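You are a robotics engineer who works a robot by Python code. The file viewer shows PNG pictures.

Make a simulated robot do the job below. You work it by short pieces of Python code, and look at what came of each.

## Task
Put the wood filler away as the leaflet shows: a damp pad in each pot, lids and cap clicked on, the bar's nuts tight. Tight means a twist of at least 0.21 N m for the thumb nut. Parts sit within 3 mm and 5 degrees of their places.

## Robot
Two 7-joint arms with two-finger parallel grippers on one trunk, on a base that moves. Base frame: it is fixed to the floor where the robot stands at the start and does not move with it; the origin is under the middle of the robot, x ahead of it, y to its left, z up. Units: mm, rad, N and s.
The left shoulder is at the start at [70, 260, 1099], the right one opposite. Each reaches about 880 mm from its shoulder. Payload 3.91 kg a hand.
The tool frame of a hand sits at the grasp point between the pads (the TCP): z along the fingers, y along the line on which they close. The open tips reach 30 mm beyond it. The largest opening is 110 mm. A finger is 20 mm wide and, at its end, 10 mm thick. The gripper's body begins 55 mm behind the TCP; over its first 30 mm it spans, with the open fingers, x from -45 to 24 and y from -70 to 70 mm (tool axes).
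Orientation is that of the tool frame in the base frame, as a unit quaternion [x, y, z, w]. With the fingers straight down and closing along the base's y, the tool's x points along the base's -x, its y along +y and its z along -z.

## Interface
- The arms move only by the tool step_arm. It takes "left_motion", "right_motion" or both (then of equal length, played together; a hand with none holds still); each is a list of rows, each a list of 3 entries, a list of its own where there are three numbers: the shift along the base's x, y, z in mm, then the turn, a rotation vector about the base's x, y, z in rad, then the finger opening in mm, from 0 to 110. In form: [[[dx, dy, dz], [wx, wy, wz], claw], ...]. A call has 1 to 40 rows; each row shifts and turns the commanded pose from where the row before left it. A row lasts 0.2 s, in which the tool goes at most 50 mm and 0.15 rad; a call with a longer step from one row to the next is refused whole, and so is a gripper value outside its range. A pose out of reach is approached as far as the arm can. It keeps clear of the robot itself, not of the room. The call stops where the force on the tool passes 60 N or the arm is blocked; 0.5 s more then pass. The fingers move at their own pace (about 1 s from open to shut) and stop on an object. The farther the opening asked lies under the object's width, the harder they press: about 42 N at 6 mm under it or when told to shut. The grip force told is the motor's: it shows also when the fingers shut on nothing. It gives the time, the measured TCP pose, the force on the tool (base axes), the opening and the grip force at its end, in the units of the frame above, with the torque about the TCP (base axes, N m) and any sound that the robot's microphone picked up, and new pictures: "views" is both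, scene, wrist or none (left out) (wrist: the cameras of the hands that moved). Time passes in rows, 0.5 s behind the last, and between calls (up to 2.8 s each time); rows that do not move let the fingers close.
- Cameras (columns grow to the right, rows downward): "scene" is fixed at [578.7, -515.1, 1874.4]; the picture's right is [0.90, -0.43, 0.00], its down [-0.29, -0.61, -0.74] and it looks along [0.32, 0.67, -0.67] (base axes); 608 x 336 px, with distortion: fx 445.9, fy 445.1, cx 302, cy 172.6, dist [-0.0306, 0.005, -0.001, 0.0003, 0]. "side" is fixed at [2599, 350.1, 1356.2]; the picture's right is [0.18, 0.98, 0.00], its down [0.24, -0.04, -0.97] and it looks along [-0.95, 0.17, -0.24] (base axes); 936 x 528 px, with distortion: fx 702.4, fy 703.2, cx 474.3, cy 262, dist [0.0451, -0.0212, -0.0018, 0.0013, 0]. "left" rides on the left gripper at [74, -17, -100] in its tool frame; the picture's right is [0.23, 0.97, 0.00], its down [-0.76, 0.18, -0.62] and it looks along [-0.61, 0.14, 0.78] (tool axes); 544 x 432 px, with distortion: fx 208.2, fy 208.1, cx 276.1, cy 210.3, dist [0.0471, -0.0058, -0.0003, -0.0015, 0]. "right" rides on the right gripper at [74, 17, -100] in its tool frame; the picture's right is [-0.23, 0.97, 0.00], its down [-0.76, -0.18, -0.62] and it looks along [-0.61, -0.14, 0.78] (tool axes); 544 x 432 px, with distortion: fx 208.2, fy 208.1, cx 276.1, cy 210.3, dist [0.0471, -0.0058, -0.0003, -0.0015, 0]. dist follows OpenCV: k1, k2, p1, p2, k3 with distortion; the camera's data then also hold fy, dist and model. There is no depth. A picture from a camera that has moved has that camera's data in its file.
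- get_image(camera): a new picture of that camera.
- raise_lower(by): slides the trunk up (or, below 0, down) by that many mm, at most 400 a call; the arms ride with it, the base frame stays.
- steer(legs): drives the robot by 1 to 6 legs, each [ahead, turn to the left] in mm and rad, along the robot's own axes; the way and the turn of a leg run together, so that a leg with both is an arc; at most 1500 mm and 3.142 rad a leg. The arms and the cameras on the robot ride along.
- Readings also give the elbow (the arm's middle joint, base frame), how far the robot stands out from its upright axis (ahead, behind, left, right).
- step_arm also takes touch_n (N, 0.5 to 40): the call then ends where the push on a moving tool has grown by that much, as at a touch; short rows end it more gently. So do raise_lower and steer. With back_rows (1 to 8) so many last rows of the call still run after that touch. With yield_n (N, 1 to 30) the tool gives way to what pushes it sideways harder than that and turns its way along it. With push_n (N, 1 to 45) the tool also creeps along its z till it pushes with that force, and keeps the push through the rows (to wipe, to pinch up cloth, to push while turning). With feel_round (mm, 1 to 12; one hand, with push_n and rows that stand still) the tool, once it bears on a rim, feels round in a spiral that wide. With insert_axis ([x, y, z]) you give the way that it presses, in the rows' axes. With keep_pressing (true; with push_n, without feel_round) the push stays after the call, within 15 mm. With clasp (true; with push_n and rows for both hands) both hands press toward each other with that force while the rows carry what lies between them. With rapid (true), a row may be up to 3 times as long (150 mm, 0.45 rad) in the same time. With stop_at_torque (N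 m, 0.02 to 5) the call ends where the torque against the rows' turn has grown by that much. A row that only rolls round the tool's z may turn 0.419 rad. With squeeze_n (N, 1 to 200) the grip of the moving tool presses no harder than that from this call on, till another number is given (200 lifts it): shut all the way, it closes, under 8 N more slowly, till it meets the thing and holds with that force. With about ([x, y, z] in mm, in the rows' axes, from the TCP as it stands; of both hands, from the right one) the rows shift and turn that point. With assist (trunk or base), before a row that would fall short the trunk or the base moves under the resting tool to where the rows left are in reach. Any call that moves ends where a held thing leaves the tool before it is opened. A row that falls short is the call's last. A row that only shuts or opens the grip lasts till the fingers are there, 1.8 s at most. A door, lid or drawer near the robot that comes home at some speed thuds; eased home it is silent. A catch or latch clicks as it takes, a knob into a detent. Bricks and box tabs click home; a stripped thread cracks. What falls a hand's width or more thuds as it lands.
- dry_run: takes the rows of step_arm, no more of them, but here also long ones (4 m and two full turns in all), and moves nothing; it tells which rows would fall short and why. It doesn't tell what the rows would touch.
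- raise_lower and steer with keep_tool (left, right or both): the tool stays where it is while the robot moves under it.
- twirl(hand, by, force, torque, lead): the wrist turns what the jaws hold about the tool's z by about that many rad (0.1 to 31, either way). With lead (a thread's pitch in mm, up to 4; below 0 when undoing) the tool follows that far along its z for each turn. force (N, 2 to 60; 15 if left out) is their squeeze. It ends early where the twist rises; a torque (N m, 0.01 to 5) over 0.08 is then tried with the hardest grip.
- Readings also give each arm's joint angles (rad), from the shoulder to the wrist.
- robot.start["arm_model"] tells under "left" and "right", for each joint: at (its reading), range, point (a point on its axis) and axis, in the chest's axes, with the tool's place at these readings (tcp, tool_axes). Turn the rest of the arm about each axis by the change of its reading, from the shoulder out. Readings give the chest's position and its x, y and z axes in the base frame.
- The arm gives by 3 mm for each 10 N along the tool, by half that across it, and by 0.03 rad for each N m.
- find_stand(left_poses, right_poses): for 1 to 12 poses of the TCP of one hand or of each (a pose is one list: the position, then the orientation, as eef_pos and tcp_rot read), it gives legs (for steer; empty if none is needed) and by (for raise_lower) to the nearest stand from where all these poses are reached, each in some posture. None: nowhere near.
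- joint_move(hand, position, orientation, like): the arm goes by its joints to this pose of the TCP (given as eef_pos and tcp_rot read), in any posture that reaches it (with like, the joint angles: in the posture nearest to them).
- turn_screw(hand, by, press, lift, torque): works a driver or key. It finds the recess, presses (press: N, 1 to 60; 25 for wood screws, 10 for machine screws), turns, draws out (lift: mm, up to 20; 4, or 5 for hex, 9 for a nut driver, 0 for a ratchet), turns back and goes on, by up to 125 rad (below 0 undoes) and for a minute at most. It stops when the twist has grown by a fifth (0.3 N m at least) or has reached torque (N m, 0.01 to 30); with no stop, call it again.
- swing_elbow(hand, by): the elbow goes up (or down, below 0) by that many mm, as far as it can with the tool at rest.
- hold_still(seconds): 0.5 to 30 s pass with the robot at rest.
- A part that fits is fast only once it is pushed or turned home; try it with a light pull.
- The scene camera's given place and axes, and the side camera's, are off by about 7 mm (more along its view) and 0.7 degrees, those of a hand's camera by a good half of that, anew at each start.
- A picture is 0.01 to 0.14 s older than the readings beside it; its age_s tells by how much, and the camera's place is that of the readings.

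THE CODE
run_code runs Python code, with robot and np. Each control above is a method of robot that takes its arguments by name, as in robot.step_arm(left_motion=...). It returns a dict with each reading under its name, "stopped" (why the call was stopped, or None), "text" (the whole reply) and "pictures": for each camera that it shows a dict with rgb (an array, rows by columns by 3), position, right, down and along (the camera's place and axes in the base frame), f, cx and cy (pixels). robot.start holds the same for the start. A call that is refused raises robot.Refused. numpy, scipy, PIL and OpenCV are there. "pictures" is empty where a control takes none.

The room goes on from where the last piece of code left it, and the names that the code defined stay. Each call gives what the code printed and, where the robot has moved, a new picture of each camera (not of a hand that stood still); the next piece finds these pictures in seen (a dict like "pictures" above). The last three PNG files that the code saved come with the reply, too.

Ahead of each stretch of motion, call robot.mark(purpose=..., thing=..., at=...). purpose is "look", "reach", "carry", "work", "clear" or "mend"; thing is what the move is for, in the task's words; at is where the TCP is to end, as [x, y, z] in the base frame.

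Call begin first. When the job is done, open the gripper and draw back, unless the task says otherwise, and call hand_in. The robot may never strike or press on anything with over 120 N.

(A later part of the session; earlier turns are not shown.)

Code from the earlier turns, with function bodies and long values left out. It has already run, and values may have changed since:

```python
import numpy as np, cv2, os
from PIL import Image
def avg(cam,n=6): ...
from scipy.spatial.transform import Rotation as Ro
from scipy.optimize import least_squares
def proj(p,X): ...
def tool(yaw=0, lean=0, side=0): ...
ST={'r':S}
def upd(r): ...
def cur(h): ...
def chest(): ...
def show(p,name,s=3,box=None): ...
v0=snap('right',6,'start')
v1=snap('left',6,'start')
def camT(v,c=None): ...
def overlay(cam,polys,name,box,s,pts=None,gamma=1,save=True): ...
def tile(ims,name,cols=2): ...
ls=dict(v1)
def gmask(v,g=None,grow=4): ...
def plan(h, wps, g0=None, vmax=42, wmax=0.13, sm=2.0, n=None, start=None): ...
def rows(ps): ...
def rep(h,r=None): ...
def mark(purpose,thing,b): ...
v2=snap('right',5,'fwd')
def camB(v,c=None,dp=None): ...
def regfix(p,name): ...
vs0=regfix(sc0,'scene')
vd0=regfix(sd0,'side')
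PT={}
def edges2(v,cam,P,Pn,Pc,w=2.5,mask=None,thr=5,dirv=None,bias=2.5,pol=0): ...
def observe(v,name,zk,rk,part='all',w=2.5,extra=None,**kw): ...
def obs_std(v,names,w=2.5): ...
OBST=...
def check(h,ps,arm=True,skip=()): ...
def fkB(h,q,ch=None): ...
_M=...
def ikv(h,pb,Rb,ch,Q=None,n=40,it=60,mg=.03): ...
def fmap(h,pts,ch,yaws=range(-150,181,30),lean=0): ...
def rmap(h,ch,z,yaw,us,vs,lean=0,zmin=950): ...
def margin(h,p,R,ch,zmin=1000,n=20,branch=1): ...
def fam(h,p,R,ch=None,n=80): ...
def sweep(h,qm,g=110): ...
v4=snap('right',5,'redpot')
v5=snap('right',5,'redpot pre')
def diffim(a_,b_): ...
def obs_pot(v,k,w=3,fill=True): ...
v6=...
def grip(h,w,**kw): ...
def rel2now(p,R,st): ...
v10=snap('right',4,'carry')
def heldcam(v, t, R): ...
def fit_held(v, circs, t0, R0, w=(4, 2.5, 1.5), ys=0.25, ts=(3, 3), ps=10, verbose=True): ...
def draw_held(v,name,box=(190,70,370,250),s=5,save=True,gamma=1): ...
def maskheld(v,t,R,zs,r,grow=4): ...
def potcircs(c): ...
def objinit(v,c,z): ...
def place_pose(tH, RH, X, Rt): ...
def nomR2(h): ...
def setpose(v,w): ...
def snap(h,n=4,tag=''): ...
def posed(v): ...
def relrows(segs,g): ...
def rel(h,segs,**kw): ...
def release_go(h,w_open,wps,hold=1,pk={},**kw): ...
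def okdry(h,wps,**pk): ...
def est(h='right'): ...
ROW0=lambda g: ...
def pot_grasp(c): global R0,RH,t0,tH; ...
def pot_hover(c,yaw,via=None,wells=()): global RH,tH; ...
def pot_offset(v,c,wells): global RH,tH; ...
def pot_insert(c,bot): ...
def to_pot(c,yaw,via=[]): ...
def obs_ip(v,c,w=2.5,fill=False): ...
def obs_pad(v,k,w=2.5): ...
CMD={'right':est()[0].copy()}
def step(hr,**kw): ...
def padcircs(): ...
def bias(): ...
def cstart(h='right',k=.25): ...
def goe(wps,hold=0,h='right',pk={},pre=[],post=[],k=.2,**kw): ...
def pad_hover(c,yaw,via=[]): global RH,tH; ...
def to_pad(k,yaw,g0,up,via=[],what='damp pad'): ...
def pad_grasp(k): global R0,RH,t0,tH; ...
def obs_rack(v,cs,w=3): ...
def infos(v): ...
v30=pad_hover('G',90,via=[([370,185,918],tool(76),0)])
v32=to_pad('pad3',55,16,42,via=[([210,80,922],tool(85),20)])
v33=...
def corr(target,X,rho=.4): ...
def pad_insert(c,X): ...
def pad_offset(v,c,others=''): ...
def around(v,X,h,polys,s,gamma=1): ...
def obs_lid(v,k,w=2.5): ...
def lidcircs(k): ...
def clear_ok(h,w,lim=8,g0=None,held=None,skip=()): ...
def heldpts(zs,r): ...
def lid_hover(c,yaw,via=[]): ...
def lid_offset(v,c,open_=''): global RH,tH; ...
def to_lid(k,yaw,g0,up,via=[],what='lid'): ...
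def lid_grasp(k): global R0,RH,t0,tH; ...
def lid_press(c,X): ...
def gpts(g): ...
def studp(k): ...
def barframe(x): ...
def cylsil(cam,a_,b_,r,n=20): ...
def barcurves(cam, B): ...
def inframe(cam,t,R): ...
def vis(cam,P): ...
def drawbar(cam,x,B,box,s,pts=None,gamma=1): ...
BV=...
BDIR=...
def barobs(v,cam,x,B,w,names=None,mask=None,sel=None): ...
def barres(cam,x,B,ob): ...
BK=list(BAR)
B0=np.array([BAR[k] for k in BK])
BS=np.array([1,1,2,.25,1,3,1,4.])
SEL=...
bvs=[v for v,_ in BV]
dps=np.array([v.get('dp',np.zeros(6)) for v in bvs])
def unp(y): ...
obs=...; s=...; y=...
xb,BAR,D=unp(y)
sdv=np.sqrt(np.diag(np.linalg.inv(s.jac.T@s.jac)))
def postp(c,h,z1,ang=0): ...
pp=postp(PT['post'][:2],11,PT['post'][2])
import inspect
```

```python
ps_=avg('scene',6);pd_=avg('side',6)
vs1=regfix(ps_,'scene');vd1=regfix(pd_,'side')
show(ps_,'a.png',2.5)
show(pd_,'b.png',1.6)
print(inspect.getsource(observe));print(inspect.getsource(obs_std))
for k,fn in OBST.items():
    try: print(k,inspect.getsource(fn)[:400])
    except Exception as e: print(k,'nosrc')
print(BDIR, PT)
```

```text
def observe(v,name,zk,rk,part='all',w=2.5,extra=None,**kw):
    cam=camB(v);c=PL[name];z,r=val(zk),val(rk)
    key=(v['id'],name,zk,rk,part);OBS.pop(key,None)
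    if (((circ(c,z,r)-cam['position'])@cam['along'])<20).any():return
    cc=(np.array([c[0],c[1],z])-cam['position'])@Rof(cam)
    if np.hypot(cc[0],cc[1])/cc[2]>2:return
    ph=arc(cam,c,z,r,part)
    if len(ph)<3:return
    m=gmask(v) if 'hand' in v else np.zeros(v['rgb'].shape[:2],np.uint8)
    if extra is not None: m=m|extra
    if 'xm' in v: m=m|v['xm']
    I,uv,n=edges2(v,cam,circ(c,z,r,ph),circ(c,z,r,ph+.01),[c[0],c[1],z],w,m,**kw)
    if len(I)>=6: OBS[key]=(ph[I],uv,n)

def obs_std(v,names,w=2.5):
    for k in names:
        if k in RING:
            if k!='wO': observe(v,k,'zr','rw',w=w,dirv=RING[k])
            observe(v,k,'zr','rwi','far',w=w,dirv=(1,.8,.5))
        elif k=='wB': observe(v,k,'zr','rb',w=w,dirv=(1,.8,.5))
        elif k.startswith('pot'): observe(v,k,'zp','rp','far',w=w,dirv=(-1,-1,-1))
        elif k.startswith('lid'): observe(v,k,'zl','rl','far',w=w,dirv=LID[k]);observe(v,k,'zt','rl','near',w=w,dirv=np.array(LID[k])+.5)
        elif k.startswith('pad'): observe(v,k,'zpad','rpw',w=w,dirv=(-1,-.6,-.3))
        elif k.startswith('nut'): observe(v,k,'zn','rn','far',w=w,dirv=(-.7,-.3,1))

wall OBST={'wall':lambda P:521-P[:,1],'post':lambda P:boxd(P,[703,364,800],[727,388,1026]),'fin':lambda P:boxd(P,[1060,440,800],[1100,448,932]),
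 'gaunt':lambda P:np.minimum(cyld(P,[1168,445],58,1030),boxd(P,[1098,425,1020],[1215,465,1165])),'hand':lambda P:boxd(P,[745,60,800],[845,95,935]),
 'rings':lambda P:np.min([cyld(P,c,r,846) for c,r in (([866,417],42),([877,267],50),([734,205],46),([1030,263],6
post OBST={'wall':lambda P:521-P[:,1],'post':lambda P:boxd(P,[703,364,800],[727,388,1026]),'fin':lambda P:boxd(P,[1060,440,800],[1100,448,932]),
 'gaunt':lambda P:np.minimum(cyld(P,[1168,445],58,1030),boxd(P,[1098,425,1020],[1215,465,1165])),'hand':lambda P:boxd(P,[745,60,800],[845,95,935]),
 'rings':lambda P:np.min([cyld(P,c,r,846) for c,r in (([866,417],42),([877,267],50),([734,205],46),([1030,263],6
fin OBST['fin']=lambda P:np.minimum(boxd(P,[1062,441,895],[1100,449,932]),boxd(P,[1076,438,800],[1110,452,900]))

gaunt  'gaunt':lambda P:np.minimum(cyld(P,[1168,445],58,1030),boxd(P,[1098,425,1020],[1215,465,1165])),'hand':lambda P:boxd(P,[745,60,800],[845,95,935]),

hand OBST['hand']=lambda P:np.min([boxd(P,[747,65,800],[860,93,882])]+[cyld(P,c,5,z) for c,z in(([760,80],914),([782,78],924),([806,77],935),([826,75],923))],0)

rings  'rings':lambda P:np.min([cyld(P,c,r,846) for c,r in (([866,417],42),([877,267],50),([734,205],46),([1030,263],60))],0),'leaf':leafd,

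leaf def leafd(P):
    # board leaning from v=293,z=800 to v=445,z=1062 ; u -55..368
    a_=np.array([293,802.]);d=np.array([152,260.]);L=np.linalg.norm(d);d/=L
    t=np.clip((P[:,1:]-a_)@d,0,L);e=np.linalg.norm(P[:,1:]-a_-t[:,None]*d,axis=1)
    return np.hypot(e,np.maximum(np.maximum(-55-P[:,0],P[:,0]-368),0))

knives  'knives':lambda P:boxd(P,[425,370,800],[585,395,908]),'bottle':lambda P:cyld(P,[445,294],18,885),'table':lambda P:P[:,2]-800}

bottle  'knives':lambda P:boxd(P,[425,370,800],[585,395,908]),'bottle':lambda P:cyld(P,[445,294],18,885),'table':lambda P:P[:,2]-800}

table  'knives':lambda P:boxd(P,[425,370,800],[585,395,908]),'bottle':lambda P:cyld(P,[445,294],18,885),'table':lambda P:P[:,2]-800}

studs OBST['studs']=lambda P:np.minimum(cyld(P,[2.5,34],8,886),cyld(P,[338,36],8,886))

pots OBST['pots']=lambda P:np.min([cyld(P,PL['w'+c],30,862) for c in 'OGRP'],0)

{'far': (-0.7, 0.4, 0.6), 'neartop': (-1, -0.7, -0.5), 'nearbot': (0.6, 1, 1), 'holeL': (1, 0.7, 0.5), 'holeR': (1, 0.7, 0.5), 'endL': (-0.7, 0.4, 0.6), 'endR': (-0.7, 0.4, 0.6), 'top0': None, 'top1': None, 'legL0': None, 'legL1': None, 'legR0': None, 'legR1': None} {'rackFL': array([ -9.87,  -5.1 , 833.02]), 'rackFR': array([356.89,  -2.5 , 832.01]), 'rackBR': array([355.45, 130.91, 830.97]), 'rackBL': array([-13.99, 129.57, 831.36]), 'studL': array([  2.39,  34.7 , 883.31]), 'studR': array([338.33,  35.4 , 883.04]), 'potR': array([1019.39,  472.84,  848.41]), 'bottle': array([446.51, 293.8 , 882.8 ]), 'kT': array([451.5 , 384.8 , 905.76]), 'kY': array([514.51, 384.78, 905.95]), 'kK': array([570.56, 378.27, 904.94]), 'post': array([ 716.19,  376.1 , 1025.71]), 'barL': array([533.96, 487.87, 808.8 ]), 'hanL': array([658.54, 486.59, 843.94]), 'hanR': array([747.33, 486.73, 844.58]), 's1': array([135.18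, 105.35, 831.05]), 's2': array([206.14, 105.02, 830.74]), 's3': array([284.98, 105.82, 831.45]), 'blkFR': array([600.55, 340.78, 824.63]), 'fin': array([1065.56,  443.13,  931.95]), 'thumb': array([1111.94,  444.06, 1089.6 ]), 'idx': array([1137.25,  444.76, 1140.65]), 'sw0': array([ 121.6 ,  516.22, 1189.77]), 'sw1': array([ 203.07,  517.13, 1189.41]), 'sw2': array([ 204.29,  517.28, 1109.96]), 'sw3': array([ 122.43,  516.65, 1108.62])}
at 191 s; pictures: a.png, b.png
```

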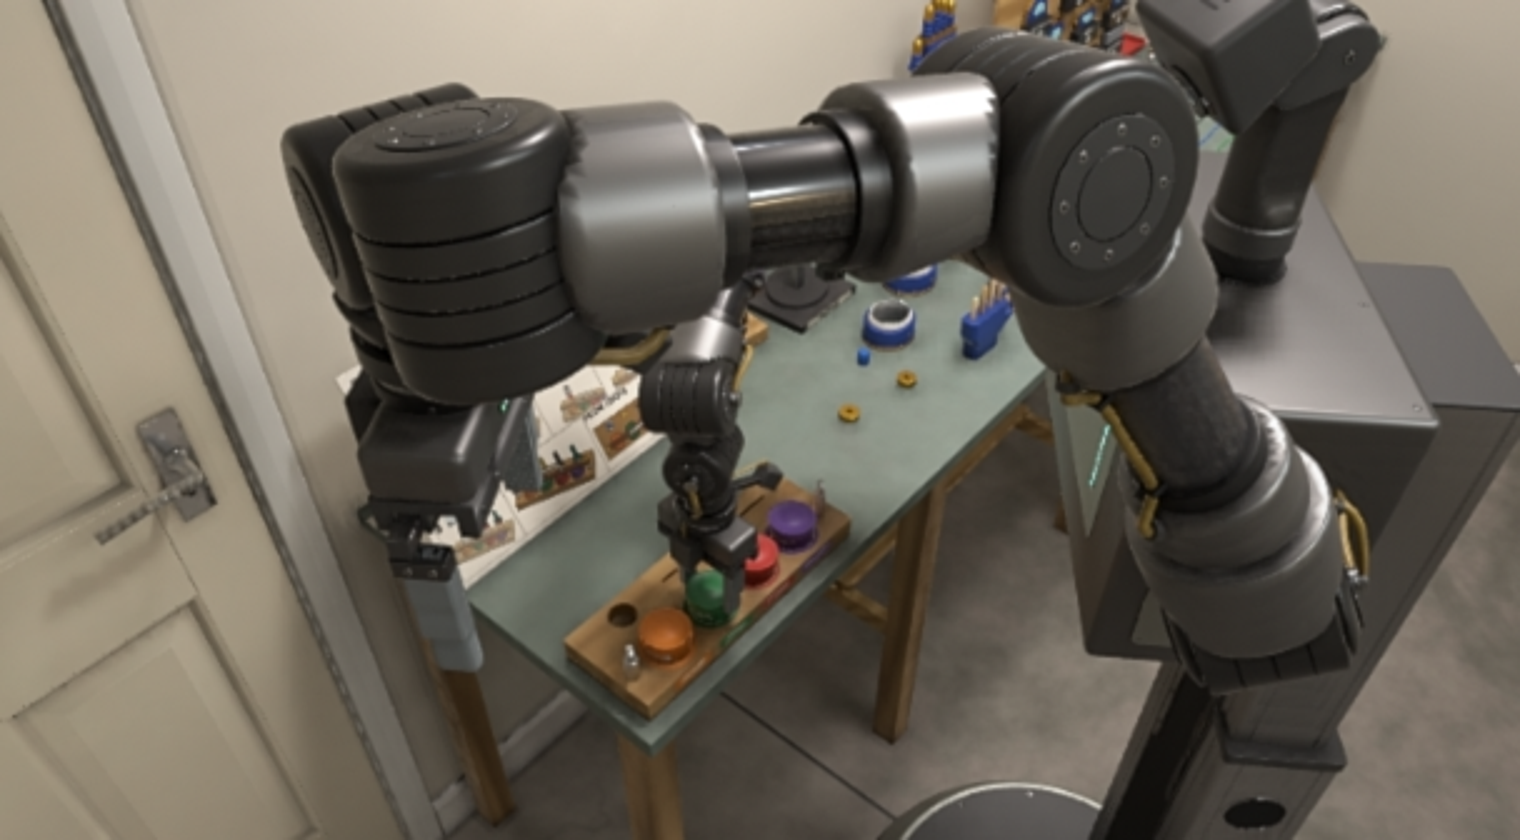

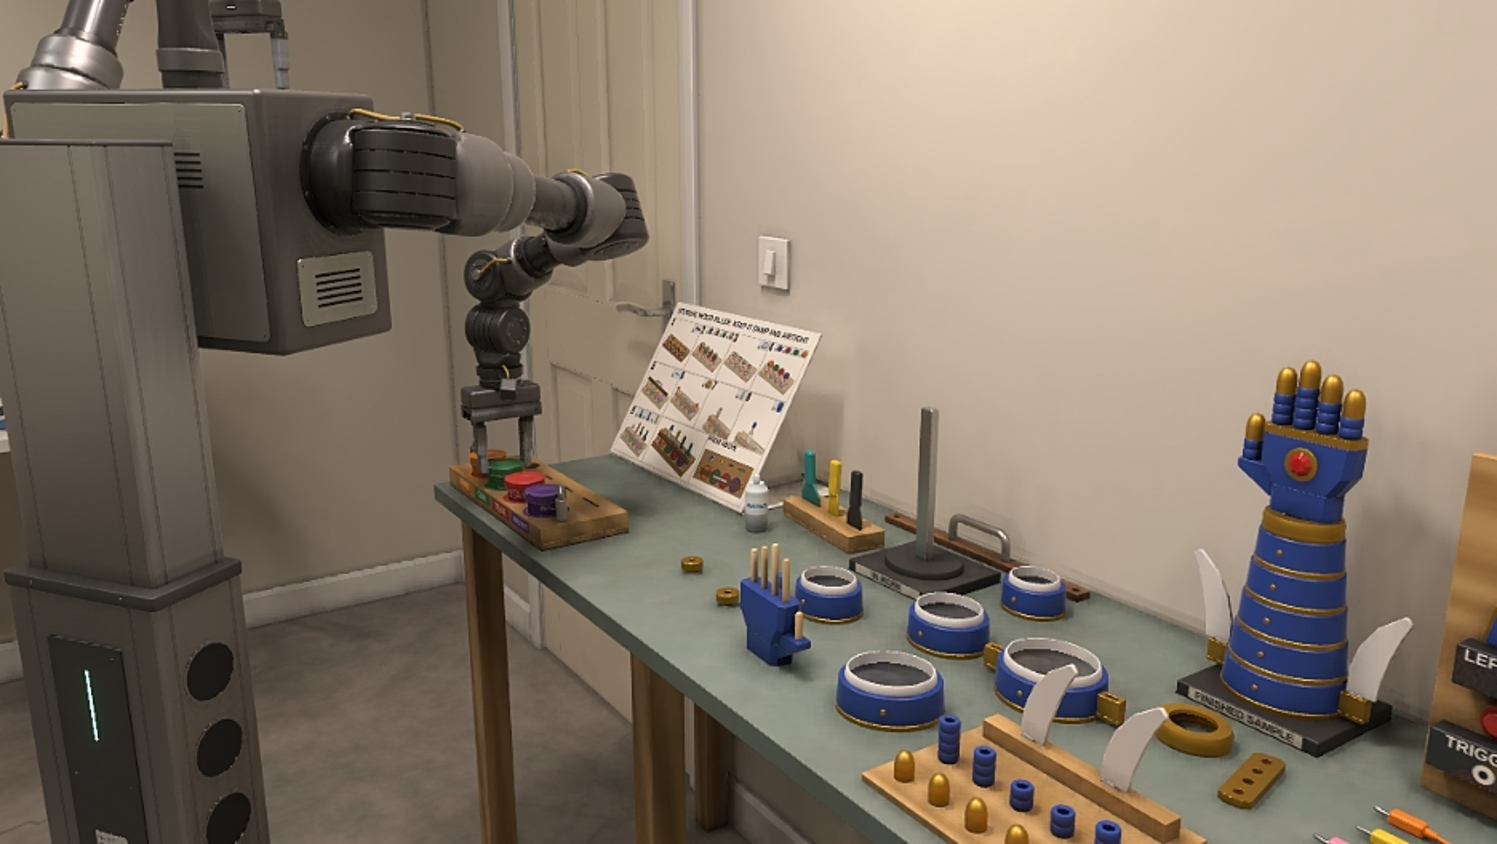

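```python
def barR(th,ph,yaw=0.,cam=-1):
    th,ph=np.radians([th,ph])
    up=np.array([0,-np.sin(th),np.cos(th)]);z=-(np.cos(ph)*up+np.sin(ph)*np.array([-1.,0,0]))
    x=cam*(np.cos(ph)*np.array([1.,0,0])+np.sin(ph)*up);y=np.cross(z,x)
    return Ro.from_euler('z',yaw,degrees=True).as_matrix()@np.stack([x,y,z],1)
print(barR(0,0).round(2),tool(270).round(2))
rod=np.array([xb[0],xb[1],xb[2]+BAR['zh']])
q0=np.array(ST['r']['right_joint angles']);print('q',q0,_M['right']['rg'].T)
ch=chest();print(ch[0])
for cam in(-1,1):
  for th,ph,d,du in((24,22,20,0),(24,22,16,0),(26,22,16,0),(26,26,16,0),(28,26,16,0),(28,30,16,0),(28,30,16,-6),(30,30,14,0),(30,35,14,0)):
    R=barR(th,ph,.39,cam);p=rod+[du,0,0]-R[:,2]*d;P=p+gpts(34)@R.T
    out={k:round(float(OBST[k](P).min())) for k in('wall','post','knives')}
    ms=[]
    for dz in(0,-120,-170,-220):
        m,q,e=fam('right',p,R,(ch[0]+[0,0,dz],ch[1]));ms.append(m)
    if q is not None:
        pts=fkB('right',q,(ch[0]+[0,0,dz],ch[1]))[2]
        out['wr']=round(float(OBST['post'](np.linspace(pts[4],pts[5],5)).min()-52));out['fore']=round(float(OBST['post'](np.linspace(pts[3],pts[4],15)).min()-48))
    pr=np.array([170.5+du,35,862.6+9.2+35.3])-R[:,2]*d
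    mr=[fam('right',pr,R,(ch[0]+[0,0,dz],ch[1]))[0] for dz in(0,-120,-170,-220)]
    print(cam,th,ph,d,du,out,'zmin',P[:,2].min().round(),ms,'rack',mr,None if q is None else q.round(2))
```

```text
[[-1.  0.  0.]
 [ 0.  1.  0.]
 [ 0.  0. -1.]] [[-1.  0.  0.]
 [ 0.  1.  0.]
 [ 0.  0. -1.]]
q [ 1.43  0.17 -1.96  1.6  -1.16 -0.15  2.04] [[-1.15 -0.4  -2.57  0.03 -1.47 -2.01 -3.  ]
 [ 2.97  2.57  2.57  2.51  1.47  2.01  3.  ]]
[ 334.75 -404.42 1315.7 ]
-1 24 22 20 0 {'wall': 5, 'post': 12, 'knives': 54, 'wr': 25, 'fore': 66} zmin 822.0 [np.float64(0.17), np.float64(0.37), np.float64(0.35), np.float64(0.33)] rack [np.float64(0.11), np.float64(0.15), np.float64(0.17), np.float64(0.16)] [ 1.81  1.05 -2.17  0.81 -1.14 -0.16 -2.67]
-1 24 22 16 0 {'wall': 3, 'post': 11, 'knives': 55, 'wr': 24, 'fore': 63} zmin 818.0 [np.float64(0.11), np.float64(0.38), np.float64(0.36), np.float64(0.31)] rack [np.float64(0.13), np.float64(0.15), np.float64(0.16), np.float64(0.15)] [ 1.79  1.05 -2.15  0.79 -1.13 -0.17 -2.69]
-1 26 22 16 0 {'wall': 3, 'post': 11, 'knives': 51, 'wr': 23, 'fore': 63} zmin 818.0 [np.float64(0.17), np.float64(0.4), np.float64(0.37), np.float64(0.25)] rack [np.float64(0.1), np.float64(0.11), np.float64(0.14), np.float64(0.13)] [ 1.87  1.06 -2.31  0.89 -1.06 -0.13 -2.58]
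-1 26 26 16 0 {'wall': 3, 'post': 15, 'knives': 48, 'wr': 36, 'fore': 72} zmin 818.0 [np.float64(0.14), np.float64(0.42), np.float64(0.4), np.float64(0.32)] rack [np.float64(0.07), np.float64(0.09), np.float64(0.11), np.float64(0.12)] [ 1.81  1.03 -2.25  0.85 -1.11 -0.21 -2.58]
-1 28 26 16 0 {'wall': 3, 'post': 13, 'knives': 48, 'wr': 35, 'fore': 66} zmin 817.0 [np.float64(0.02), np.float64(0.39), np.float64(0.32), np.float64(0.35)] rack [np.float64(0.06), np.float64(0.08), np.float64(0.09), np.float64(0.11)] [ 1.8   1.07 -2.19  0.91 -1.11 -0.29 -2.57]
-1 28 30 16 0 {'wall': 3, 'post': 17, 'knives': 41, 'wr': 48, 'fore': 80} zmin 817.0 [np.float64(0.12), np.float64(0.42), np.float64(0.4), np.float64(0.28)] rack [np.float64(0.01), np.float64(0.05), np.float64(0.06), np.float64(0.06)] [ 1.81  1.01 -2.28  0.88 -1.12 -0.27 -2.5 ]
-1 28 30 16 -6 {'wall': 3, 'post': 21, 'knives': 36, 'wr': 54, 'fore': 83} zmin 817.0 [-1, np.float64(0.46), np.float64(0.39), np.float64(0.33)] rack [np.float64(0.01), np.float64(0.02), np.float64(0.02), np.float64(0.05)] [ 1.79  1.01 -2.23  0.88 -1.14 -0.3  -2.51]
-1 30 30 14 0 {'wall': 2, 'post': 16, 'knives': 38, 'wr': 47, 'fore': 71} zmin 815.0 [np.float64(0.13), np.float64(0.49), np.float64(0.42), np.float64(0.34)] rack [np.float64(0.01), np.float64(0.03), np.float64(0.04), np.float64(0.05)] [ 1.77  1.05 -2.15  0.91 -1.13 -0.38 -2.53]
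-1 30 35 14 0 {'wall': 2, 'post': 21, 'knives': 28, 'wr': 62, 'fore': 88} zmin 815.0 [np.float64(0.13), np.float64(0.47), np.float64(0.37), np.float64(0.31)] rack [-1, -1, np.float64(0.0), np.float64(0.0)] [ 1.75  0.98 -2.23  0.86 -1.16 -0.37 -2.46]
1 24 22 20 0 {'wall': 5, 'post': 0, 'knives': 52, 'wr': 25, 'fore': 67} zmin 822.0 [np.float64(0.17), np.float64(0.48), np.float64(0.42), np.float64(0.34)] rack [np.float64(0.12), np.float64(0.15), np.float64(0.15), np.float64(0.13)] [ 1.82  1.05 -2.21  0.82 -1.13 -0.14  0.49]
1 24 22 16 0 {'wall': 3, 'post': 0, 'knives': 53, 'wr': 24, 'fore': 63} zmin 818.0 [np.float64(0.11), np.float64(0.52), np.float64(0.42), np.float64(0.33)] rack [np.float64(0.12), np.float64(0.13), np.float64(0.15), np.float64(0.16)] [ 1.78  1.05 -2.14  0.79 -1.13 -0.17  0.45]
1 26 22 16 0 {'wall': 3, 'post': 0, 'knives': 51, 'wr': 23, 'fore': 60} zmin 818.0 [np.float64(0.14), np.float64(0.53), np.float64(0.44), np.float64(0.36)] rack [np.float64(0.11), np.float64(0.13), np.float64(0.14), np.float64(0.17)] [ 1.81  1.08 -2.18  0.87 -1.1  -0.2   0.5 ]
1 26 26 16 0 {'wall': 3, 'post': 0, 'knives': 48, 'wr': 36, 'fore': 70} zmin 818.0 [np.float64(0.12), np.float64(0.51), np.float64(0.4), np.float64(0.33)] rack [np.float64(0.07), np.float64(0.08), np.float64(0.11), np.float64(0.13)] [ 1.79  1.04 -2.18  0.84 -1.13 -0.24  0.53]
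1 28 26 16 0 {'wall': 3, 'post': 0, 'knives': 46, 'wr': 35, 'fore': 64} zmin 817.0 [np.float64(0.24), np.float64(0.52), np.float64(0.43), np.float64(0.34)] rack [np.float64(0.05), np.float64(0.04), np.float64(0.09), np.float64(0.11)] [ 1.78  1.08 -2.11  0.9  -1.13 -0.32  0.54]
1 28 30 16 0 {'wall': 3, 'post': 0, 'knives': 41, 'wr': 48, 'fore': 77} zmin 817.0 [np.float64(0.2), np.float64(0.51), np.float64(0.42), np.float64(0.32)] rack [np.float64(0.01), np.float64(0.04), np.float64(0.04), np.float64(0.06)] [ 1.78  1.03 -2.19  0.87 -1.14 -0.32  0.6 ]
1 28 30 16 -6 {'wall': 3, 'post': 0, 'knives': 36, 'wr': 54, 'fore': 83} zmin 817.0 [np.float64(0.22), np.float64(0.54), np.float64(0.4), np.float64(0.33)] rack [np.float64(0.01), np.float64(0.04), np.float64(0.05), np.float64(0.06)] [ 1.79  1.01 -2.24  0.88 -1.14 -0.3   0.63]
1 30 30 14 0 {'wall': 2, 'post': 0, 'knives': 38, 'wr': 47, 'fore': 74} zmin 815.0 [np.float64(0.2), np.float64(0.56), np.float64(0.41), np.float64(0.33)] rack [np.float64(0.01), np.float64(0.03), np.float64(0.05), np.float64(0.04)] [ 1.8   1.04 -2.24  0.92 -1.11 -0.34  0.65]
1 30 35 14 0 {'wall': 2, 'post': 0, 'knives': 28, 'wr': 62, 'fore': 85} zmin 815.0 [np.float64(0.13), np.float64(0.54), np.float64(0.45), np.float64(0.29)] rack [-1, -1, np.float64(0.0), np.float64(0.01)] [ 1.73  1.   -2.16  0.85 -1.17 -0.42  0.65]
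at 191 s; pictures: none, as the robot has not moved
```

```python
dzs=(0,-50,-100,-150,-200)
def mrow(name,p,R):
    o=[fam('right',np.array(p,float),R,(ch[0]+[0,0,dz],ch[1]),n=120) for dz in dzs]
    q=[x[1] for x in o if x[1] is not None]
    print(name,[float(x[0]) for x in o],q[len(q)//2].round(2) if q else None)
for th,ph,d,du in((26,18,21,-15),(26,20,21,-10),(27,16,21,-22),(25,22,22,-6)):
    R=barR(th,ph,.39);p=rod+[du,0,0]-R[:,2]*d;P=p+gpts(24)@R.T
    out={k:round(float(OBST[k](P).min())) for k in('wall','post','knives')}
    m,q,e=fam('right',p,R,(ch[0]+[0,0,-150],ch[1]));pts=fkB('right',q,(ch[0]+[0,0,-150],ch[1]))[2]
    out['wr']=round(float(OBST['post'](np.linspace(pts[4],pts[5],5)).min()-52));out['fore']=round(float(OBST['post'](np.linspace(pts[3],pts[4],15)).min()-48))
    print(th,ph,d,du,out,'elbow',pts[3].round(),pts[4].round(),pts[5].round())
    mrow(' grasp',p,R);mrow(' rack',np.array([170.5+du,35,907.1])-R[:,2]*d,R)
    R2=barR(th,ph,180);mrow(' rack180',np.array([170.5-du,35,907.1])-R2[:,2]*d,R2)
for y in(90,180,270):
    print('yaw',y)
    mrow(' nut1',[533,133,833],tool(y));mrow(' nut2',[650,114,833],tool(y));mrow(' sL',[3,34,900],tool(y));mrow(' sR',[338,35,900],tool(y))
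    mrow(' bottle',[445,294,870],tool(y));mrow(' wB',[55,104,885],tool(y));mrow(' cap',[650,192,835],tool(y));mrow(' kT',[451,385,905],tool(y));mrow(' kK',[570,379,905],tool(y));mrow(' s1',[135,105,920],tool(y));mrow(' s3',[285,105,920],tool(y))
```

```text
26 18 21 -15 {'wall': 10, 'post': 16, 'knives': 47, 'wr': 25, 'fore': 64} elbow [ 661.  149. 1158.] [ 616.  371. 1097.] [ 626.  398. 1025.]
 grasp [0.37, 0.41, 0.41, 0.36, 0.38] [ 1.48  1.04 -2.06  0.8  -0.86 -0.14 -2.59]
 rack [0.11, 0.12, 0.13, 0.15, 0.17] [ 1.89 -0.26 -2.24  1.78 -1.33  0.19 -0.57]
 rack180 [0.67, 0.62, 0.56, 0.51, 0.49] [ 1.6   0.67 -1.84  1.96 -0.88  0.24  1.99]
26 20 21 -10 {'wall': 10, 'post': 15, 'knives': 48, 'wr': 27, 'fore': 68} elbow [ 652.  153. 1165.] [ 608.  372. 1094.] [ 624.  399. 1023.]
 grasp [0.32, 0.45, 0.39, 0.42, 0.38] [ 1.45  1.04 -2.01  0.77 -0.89 -0.18 -2.62]
 rack [0.09, 0.11, 0.13, 0.13, 0.15] [ 1.9  -0.28 -2.26  1.77 -1.32  0.23 -0.57]
 rack180 [0.69, 0.62, 0.55, 0.5, 0.48] [ 1.54  0.69 -1.76  1.96 -0.91  0.21  1.97]
27 16 21 -22 {'wall': 10, 'post': 19, 'knives': 44, 'wr': 25, 'fore': 65} elbow [ 665.  147. 1168.] [ 615.  365. 1096.] [ 626.  394. 1025.]
 grasp [0.39, 0.35, 0.44, 0.38, 0.4] [ 1.51  1.07 -2.1   0.85 -0.83 -0.13 -2.56]
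 rack [0.11, 0.12, 0.13, 0.15, 0.16] [ 1.89 -0.26 -2.23  1.79 -1.34  0.15 -0.55]
 rack180 [0.65, 0.63, 0.57, 0.52, 0.5] [ 1.63  0.67 -1.89  1.95 -0.87  0.29  1.99]
25 22 22 -6 {'wall': 9, 'post': 15, 'knives': 48, 'wr': 31, 'fore': 68} elbow [ 649.  154. 1150.] [ 611.  378. 1096.] [ 621.  403. 1023.]
 grasp [0.23, 0.43, 0.39, 0.39, 0.36] [ 1.5   0.99 -2.18  0.74 -0.88 -0.11 -2.54]
 rack [0.1, 0.11, 0.09, 0.14, 0.15] [ 1.87 -0.26 -2.23  1.74 -1.38  0.25 -0.61]
 rack180 [0.69, 0.6, 0.53, 0.49, 0.46] [ 1.54  0.7  -1.77  1.98 -0.87  0.17  1.98]
yaw 90
 nut1 [0.58, 0.48, 0.35, 0.25, 0.13] [ 1.61  1.33 -2.13  2.14 -1.12 -0.26  1.35]
 nut2 [0.62, 0.51, 0.41, 0.26, 0.14] [ 0.93  1.67 -1.51  2.1  -1.03 -0.23  0.98]
 sL [0.22, 0.24, 0.25, 0.26, 0.26] [ 1.67 -0.15 -2.    1.2  -1.19  0.25  1.99]
 sR [0.31, 0.2, 0.11, 0.05, 0.02] [ 1.95  0.51 -2.44  2.4  -0.86 -0.22  2.27]
 bottle [0.46, 0.41, 0.3, 0.26, 0.25] [ 1.68  0.98 -2.07  1.51 -1.17  0.08  1.14]
 wB [0.38, 0.39, 0.4, 0.41, 0.39] [ 1.7   0.01 -2.13  1.29 -1.06  0.28  1.93]
 cap [0.66, 0.52, 0.33, 0.16, 0.0] [ 1.76  1.56 -2.2   1.83 -1.13 -0.11  0.85]
 kT [0.42, 0.38, 0.31, 0.25, 0.18] [ 1.73  0.79 -2.22  1.01 -1.16  0.38  0.87]
 kK [0.43, 0.36, 0.3, 0.21, 0.12] [ 1.78  1.01 -2.27  1.05 -1.17  0.35  0.67]
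 s1 [0.44, 0.37, 0.42, 0.42, 0.42] [ 1.83  0.22 -2.14  1.67 -1.04  0.2   2.05]
 s3 [0.4, 0.35, 0.39, 0.36, 0.35] [ 1.87  0.59 -2.17  2.11 -1.08  0.01  2.05]
yaw 180
 nut1 [0.58, 0.48, 0.35, 0.25, 0.12] [ 1.68  1.32 -2.22  2.14 -1.09 -0.26 -0.22]
 nut2 [0.6, 0.51, 0.41, 0.27, 0.14] [ 1.03  1.67 -1.6   2.1  -1.05 -0.23 -0.6 ]
 sL [0.22, 0.24, 0.25, 0.26, 0.26] [ 1.67 -0.15 -2.    1.2  -1.19  0.25  0.42]
 sR [0.31, 0.2, 0.11, 0.05, 0.02] [ 1.96  0.5  -2.45  2.4  -0.85 -0.22  0.7 ]
 bottle [0.45, 0.43, 0.35, 0.31, 0.25] [ 1.72  0.96 -2.16  1.52 -1.12  0.11 -0.41]
 wB [0.38, 0.4, 0.39, 0.41, 0.41] [ 1.73 -0.   -2.18  1.3  -1.02  0.3   0.38]
 cap [0.66, 0.53, 0.33, 0.16, 0.0] [ 1.78  1.56 -2.23  1.83 -1.13 -0.11 -0.72]
 kT [0.43, 0.38, 0.31, 0.26, 0.18] [ 1.74  0.79 -2.25  1.02 -1.14  0.39 -0.69]
 kK [0.44, 0.37, 0.3, 0.21, 0.14] [ 1.78  1.01 -2.27  1.05 -1.17  0.35 -0.9 ]
 s1 [0.43, 0.43, 0.39, 0.42, 0.41] [ 1.81  0.23 -2.1   1.67 -1.08  0.19  0.46]
 s3 [0.42, 0.4, 0.39, 0.36, 0.35] [ 1.88  0.59 -2.18  2.11 -1.07  0.01  0.48]
yaw 270
 nut1 [0.59, 0.43, 0.36, 0.23, 0.13] [ 1.65  1.33 -2.18  2.14 -1.1  -0.26 -1.79]
 nut2 [0.62, 0.51, 0.41, 0.26, 0.13] [ 1.02  1.67 -1.59  2.1  -1.05 -0.23 -2.17]
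 sL [0.22, 0.24, 0.25, 0.26, 0.26] [ 1.67 -0.15 -1.98  1.2  -1.2   0.24 -1.16]
 sR [0.31, 0.2, 0.11, 0.05, 0.02] [ 1.94  0.52 -2.42  2.4  -0.88 -0.22 -0.87]
 bottle [0.5, 0.38, 0.36, 0.31, 0.23] [ 1.74  0.96 -2.18  1.52 -1.1   0.12 -1.97]
 wB [0.38, 0.4, 0.39, 0.41, 0.38] [ 1.72 -0.   -2.17  1.3  -1.02  0.3  -1.19]
 cap [0.66, 0.51, 0.33, 0.16, 0.01] [ 1.78  1.56 -2.23  1.83 -1.13 -0.11 -2.29]
 kT [0.43, 0.36, 0.32, 0.25, 0.19] [ 1.74  0.79 -2.24  1.01 -1.15  0.38 -2.27]
 kK [0.44, 0.34, 0.3, 0.21, 0.14] [ 1.78  1.01 -2.27  1.05 -1.17  0.35 -2.47]
 s1 [0.42, 0.41, 0.4, 0.42, 0.38] [ 1.81  0.23 -2.11  1.67 -1.07  0.19 -1.11]
 s3 [0.42, 0.4, 0.39, 0.36, 0.31] [ 1.88  0.59 -2.17  2.11 -1.08  0.01 -1.09]
at 191 s; pictures: none, as the robot has not moved
```

```python
TH,PH,DD,DU=26,18,21,-15
Rg=barR(TH,PH,.39);pg=rod+[DU,0,0]-Rg[:,2]*DD;print(pg)
for dz in(0,-40,-80,-120):
    m,q=margin('right',pg,Rg,(ch[0]+[0,0,dz],ch[1]),n=200);print(dz,round(m,2),q.round(2) if q is not None else None)
def longrows(L,h='right'):
    p,R=cur(h);return rows([(p,R,60)]+[(np.array(a,float),b,60) for a,b in L])
Rm=tool(180,8)
L=[([132,35,930],tool(90)),([400,200,1010],Rm),([600,420,1000],Rg),(pg+[0,0,80],Rg)]
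print(robot.dry_run(right_motion=longrows(L))['text'])
L+=[(pg,Rg)]
print(robot.dry_run(right_motion=longrows(L))['text'])
pr=np.array([170.5+DU,35,907.1])-Rg[:,2]*DD
L2=L[:-1]+[(pg+[0,0,245],Rg),(pg+[-60,-150,245],Rg),(pr+[0,0,60],Rg),(pr,Rg)]
r=robot.dry_run(right_motion=longrows(L2));print(r['text']);print(r.keys())
```

```text
[684.51 477.4  862.62]
0 0.18 [ 0.6   0.67  0.26  0.63 -0.03 -1.    1.73]
-40 0.36 [ 0.56  0.68  0.31  0.81 -0.07 -1.15  1.74]
-80 0.48 [ 0.56  0.67  0.36  0.93 -0.03 -1.27  1.65]
-120 0.5 [ 0.59  0.81  0.27  0.95 -0.6  -1.31  2.23]
every row is in reach
every row is in reach
every row is in reach
dict_keys(['stopped', 'text', 'every row is in reach', 'pictures'])
at 191 s; pictures: scene, side
```

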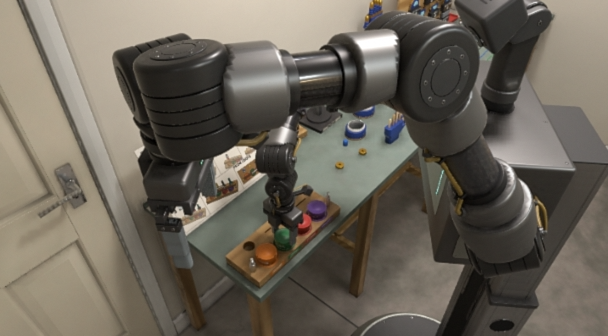

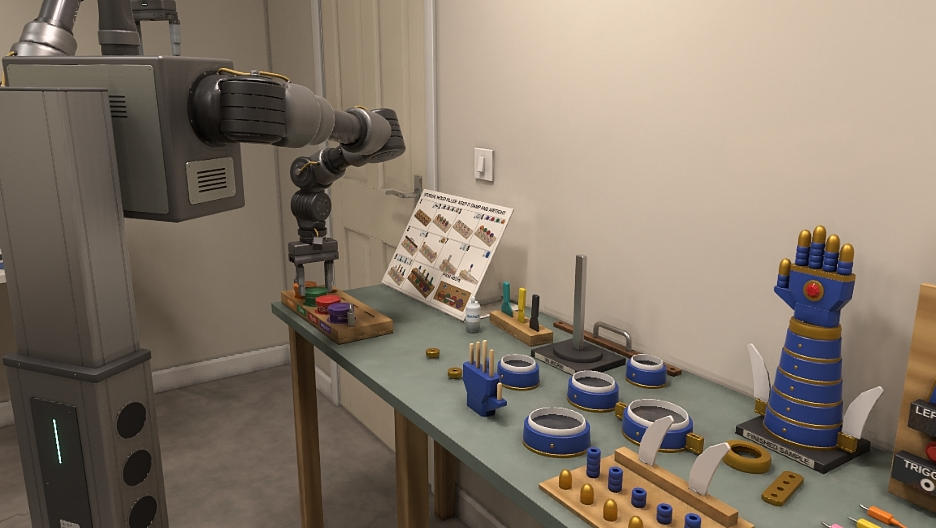

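```python
hov=pg+[0,-3,100]
w=[([131.9,34.9,926],None,72),([380,180,1000],tool(180,8),50),([600,415,975],Rg,26),(hov,Rg,26,25)]
ps=plan('right',w,g0=72);print(len(ps));check('right',ps,skip=('pots','table'))
ok=clear_ok('right',w,lim=8,g0=72,skip=('pots','table'))
print(ok)
if ok:
    mark('work','green lid',[131.9,34.9,883]);r=rel('right',[([0,0,-4.2],2)]);rep('right')
    mark('clear','green lid',[131.9,34.9,883]);r=grip('right',72);rep('right')
    mark('reach','bar',hov);r=goe(w,hold=1);print(r['stopped']);rep('right');print(r['right_joint angles'],chest()[0])
    vb1=snap('right',4,'barhover');show(vb1,'a.png',2)
```

```text
33
{'wall': (12, 'hand', 32), 'post': (15, 'hand', 32), 'knives': (30, 'hand', 26), 'bottle': (66, 'hand', 21)} ikerr 0.0 q [ 1.66  0.98 -2.57  0.89 -0.69  0.03 -2.31]
elbow [ 628.51  161.69 1310.15] j5 [ 601.1   360.93 1190.2 ] j6 [ 626.37  394.73 1125.12] reach 634.1274199415298
clear {'wall': (12, 32), 'post': (15, 32), 'knives': (30, 26)}
True
right t 191.5 p [132.62  32.58 885.3 ] yaw 90.01 z [ 0.02 -0.47] F [-0.62 -1.15  0.7 ] M [-0.01  0.04  0.  ] w 57.4 gf 42.1
   meas-cmd [ 0.16 -2.36 -1.47]
right t 191.5 p [132.62  32.58 885.3 ] yaw 90.01 z [ 0.02 -0.47] F [-0.62 -1.15  0.7 ] M [-0.01  0.04  0.  ] w 57.4 gf 42.1
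right t 192.5 p [132.76  33.39 884.3 ] yaw 89.90 z [ 0.06 -0.25] F [ 0.78 -0.46 -0.4 ] M [ 0.   -0.02 -0.01] w 71.6 gf 0.1
   meas-cmd [ 0.31 -1.55 -2.47]
right t 192.5 p [132.76  33.39 884.3 ] yaw 89.90 z [ 0.06 -0.25] F [ 0.78 -0.46 -0.4 ] M [ 0.   -0.02 -0.01] w 71.6 gf 0.1
right t 199.4 p [682.85 475.03 962.6 ] yaw -89.41 z [17.73 24.02] F [-0.96 -0.45 -1.2 ] M [ 0.01  0.02 -0.01] w 26.5 gf 0.0
   meas-cmd [-1.46 -0.21 -2.23]
None
right t 199.4 p [682.85 475.03 962.6 ] yaw -89.41 z [17.73 24.02] F [-0.96 -0.45 -1.2 ] M [ 0.01  0.02 -0.01] w 26.5 gf 0.0
[1.517, 1.042, -2.152, 0.833, -0.841, -0.117, -2.539] [ 334.49 -403.53 1317.  ]
at 199 s; pictures: scene, right, side, a.png
```

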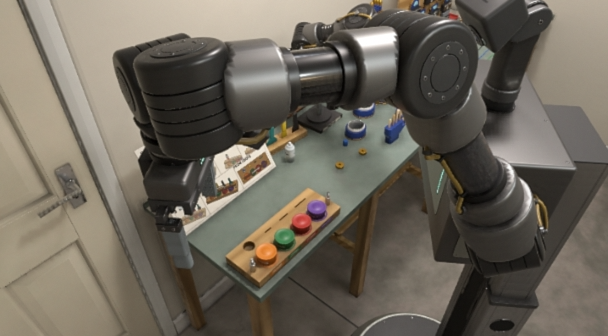

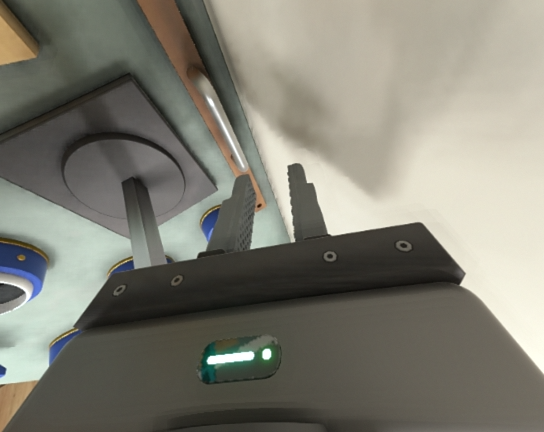

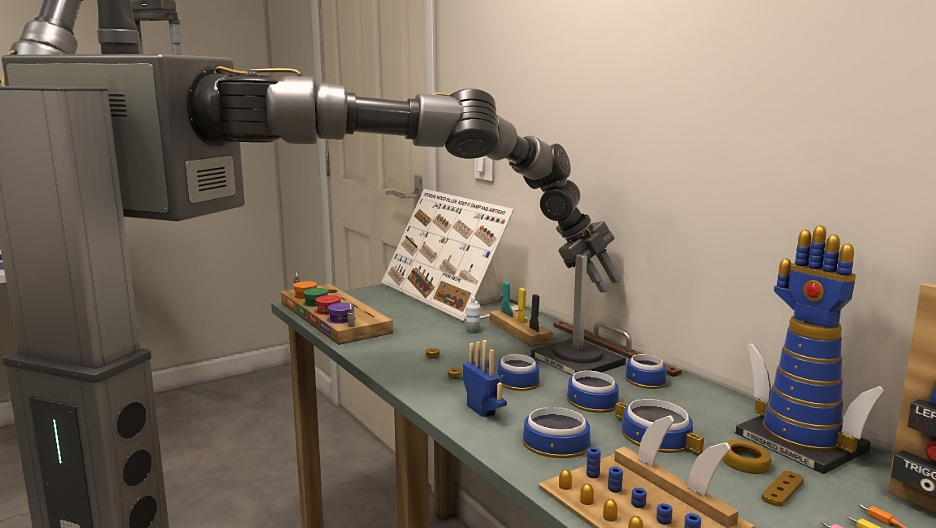

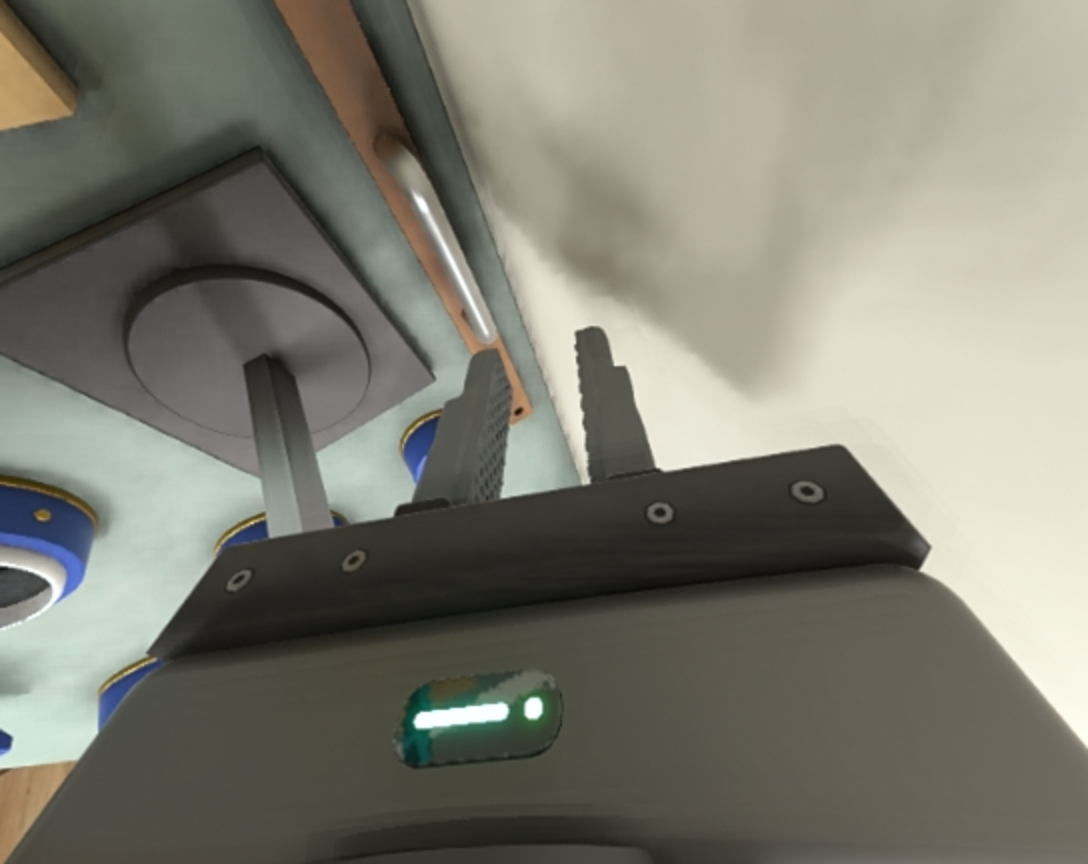

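```python
def fitbar(v,cam,x0,ws=(5,3,2),sig=(4,4,1.5,1,.3,.3),names=None,sel=None,mask=None):
    x=np.array(x0,float)
    for w_ in ws:
        ob=barobs(v,cam,x,BAR,w_,names=names,sel=sel,mask=mask)
        s=least_squares(lambda x:np.r_[barres(cam,x,BAR,ob),(x-x0)/np.array(sig)],x,loss='soft_l1',f_scale=.7);x=s.x
    print('bar',x.round(2),'+-',np.sqrt(np.diag(np.linalg.inv(s.jac.T@s.jac))).round(2),[(k,len(I)) for k,I,_,_ in ob],'rms',np.sqrt(np.mean(s.fun**2)).round(2))
    return x,ob
cam=camB(vb1)
x1,ob=fitbar(vb1,cam,xb)
post=[np.array([[703+a,364+b,z] for z in(830,1026)],float) for a in(0,24) for b in(0,24)]
im=drawbar(cam,x1,BAR,(120,0,320,230),5,np.vstack([o[2] for o in ob]));im.save('a.png')
overlay(cam,post+[np.array([[u,521,800.] for u in np.linspace(600,1100,20)])],'b.png',(60,0,360,290),3.5)
```

```text
bar [704.6  486.32 811.16   0.35   0.43   0.01] +- [0.57 0.14 1.42 0.07 0.35 0.19] [('far', 12), ('neartop', 55), ('nearbot', 47), ('legL0', 4), ('legL1', 8), ('holeR', 5), ('endR', 6), ('legR0', 8), ('legR1', 6), ('top0', 29), ('top1', 30)] rms 1.0
at 199 s; pictures: a.png, b.png
```

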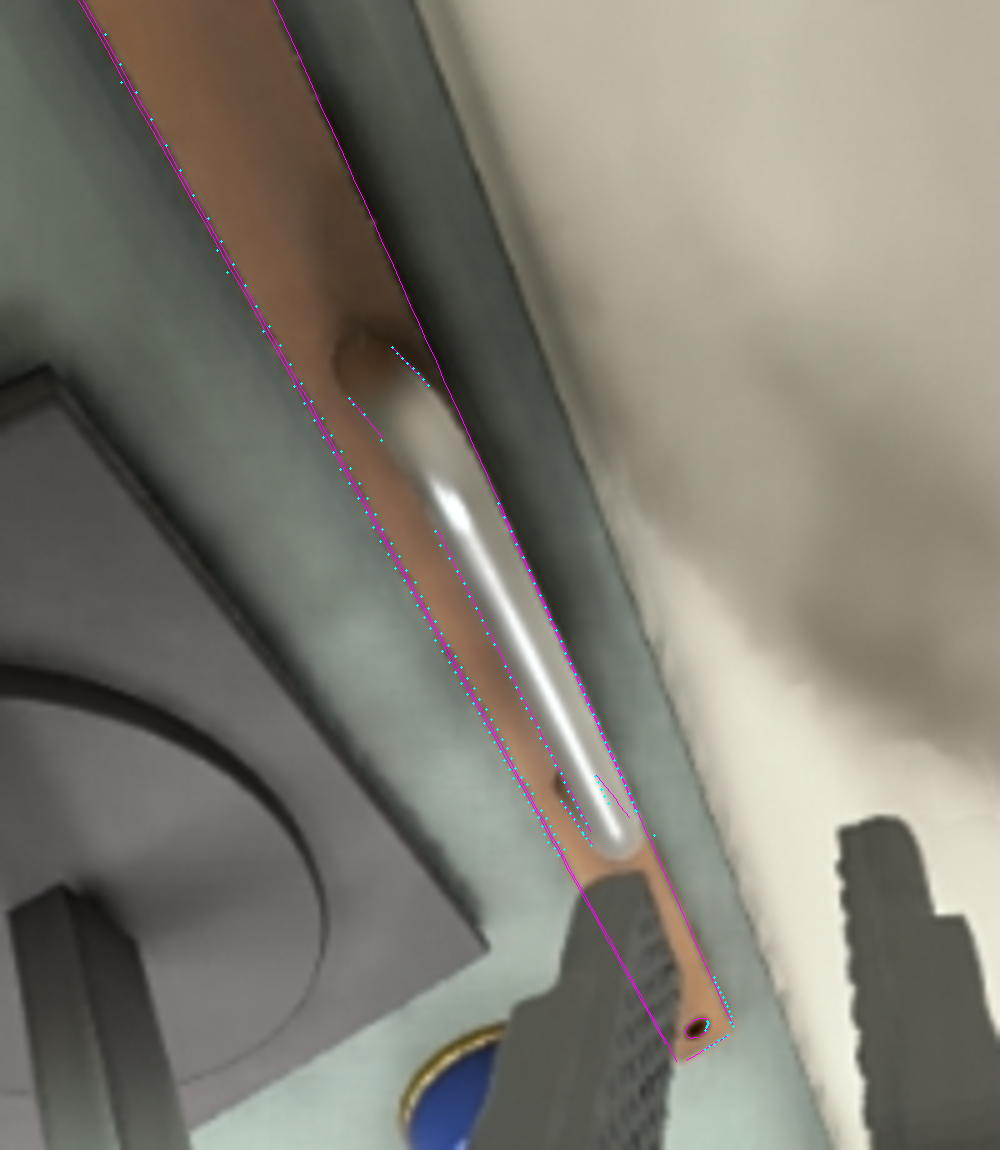

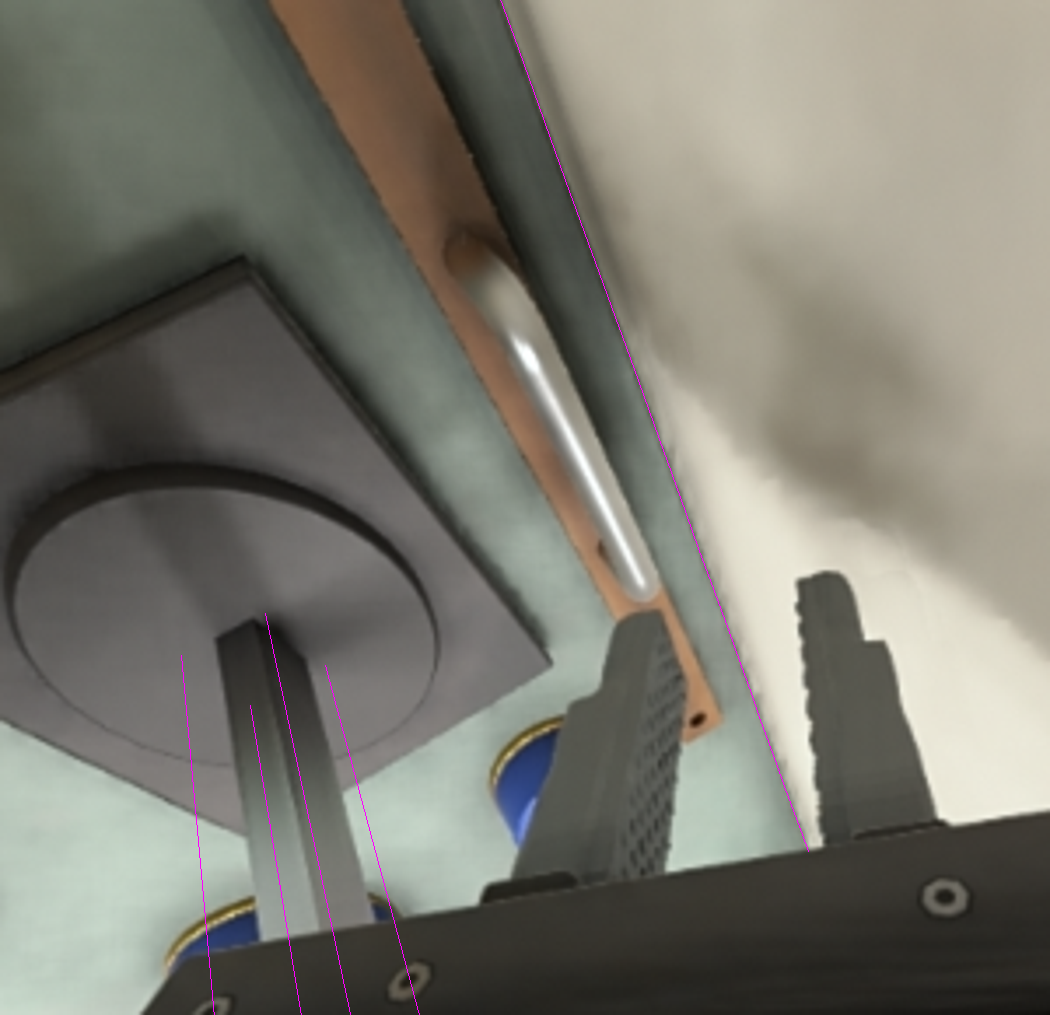

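```python
mark('reach','bar',cur('right')[0]+[0,0,-70])
z0=cur('right')[0].copy()
r=upd(robot.raise_lower(by=-70));print(r['stopped']);rep('right');print(r['right_joint angles'],chest()[0])
CMD['right']=CMD['right']+[0,0,-70];print('meas-cmd',cur('right')[0]-CMD['right'],bias())
vb2=snap('right',4,'barhover2');show(vb2,'a.png',2)
cam=camB(vb2)
x2,ob=fitbar(vb2,cam,xb)
im=drawbar(cam,x2,BAR,(120,0,340,260),4,np.vstack([o[2] for o in ob]));im.save('b.png')
```

```text
None
right t 200.9 p [683.29 473.08 893.7 ] yaw -89.41 z [17.73 24.02] F [ 0.79  0.3  -0.4 ] M [-0.01  0.04 -0.01] w 26.5 gf 0.1
[1.52, 1.047, -2.138, 0.838, -0.85, -0.127, -2.546] [ 335.28 -406.19 1244.9 ]
meas-cmd [-1.01 -2.16 -1.13] [ 0.   -0.56 -2.08]
bar [704.33 485.41 810.83   0.33   0.25   0.1 ] +- [0.52 0.14 0.94 0.05 0.25 0.21] [('far', 23), ('neartop', 64), ('nearbot', 56), ('legL1', 8), ('holeR', 24), ('legR1', 7), ('top0', 13), ('top1', 30)] rms 0.85
at 201 s; pictures: scene, right, left, side, a.png, b.png
```

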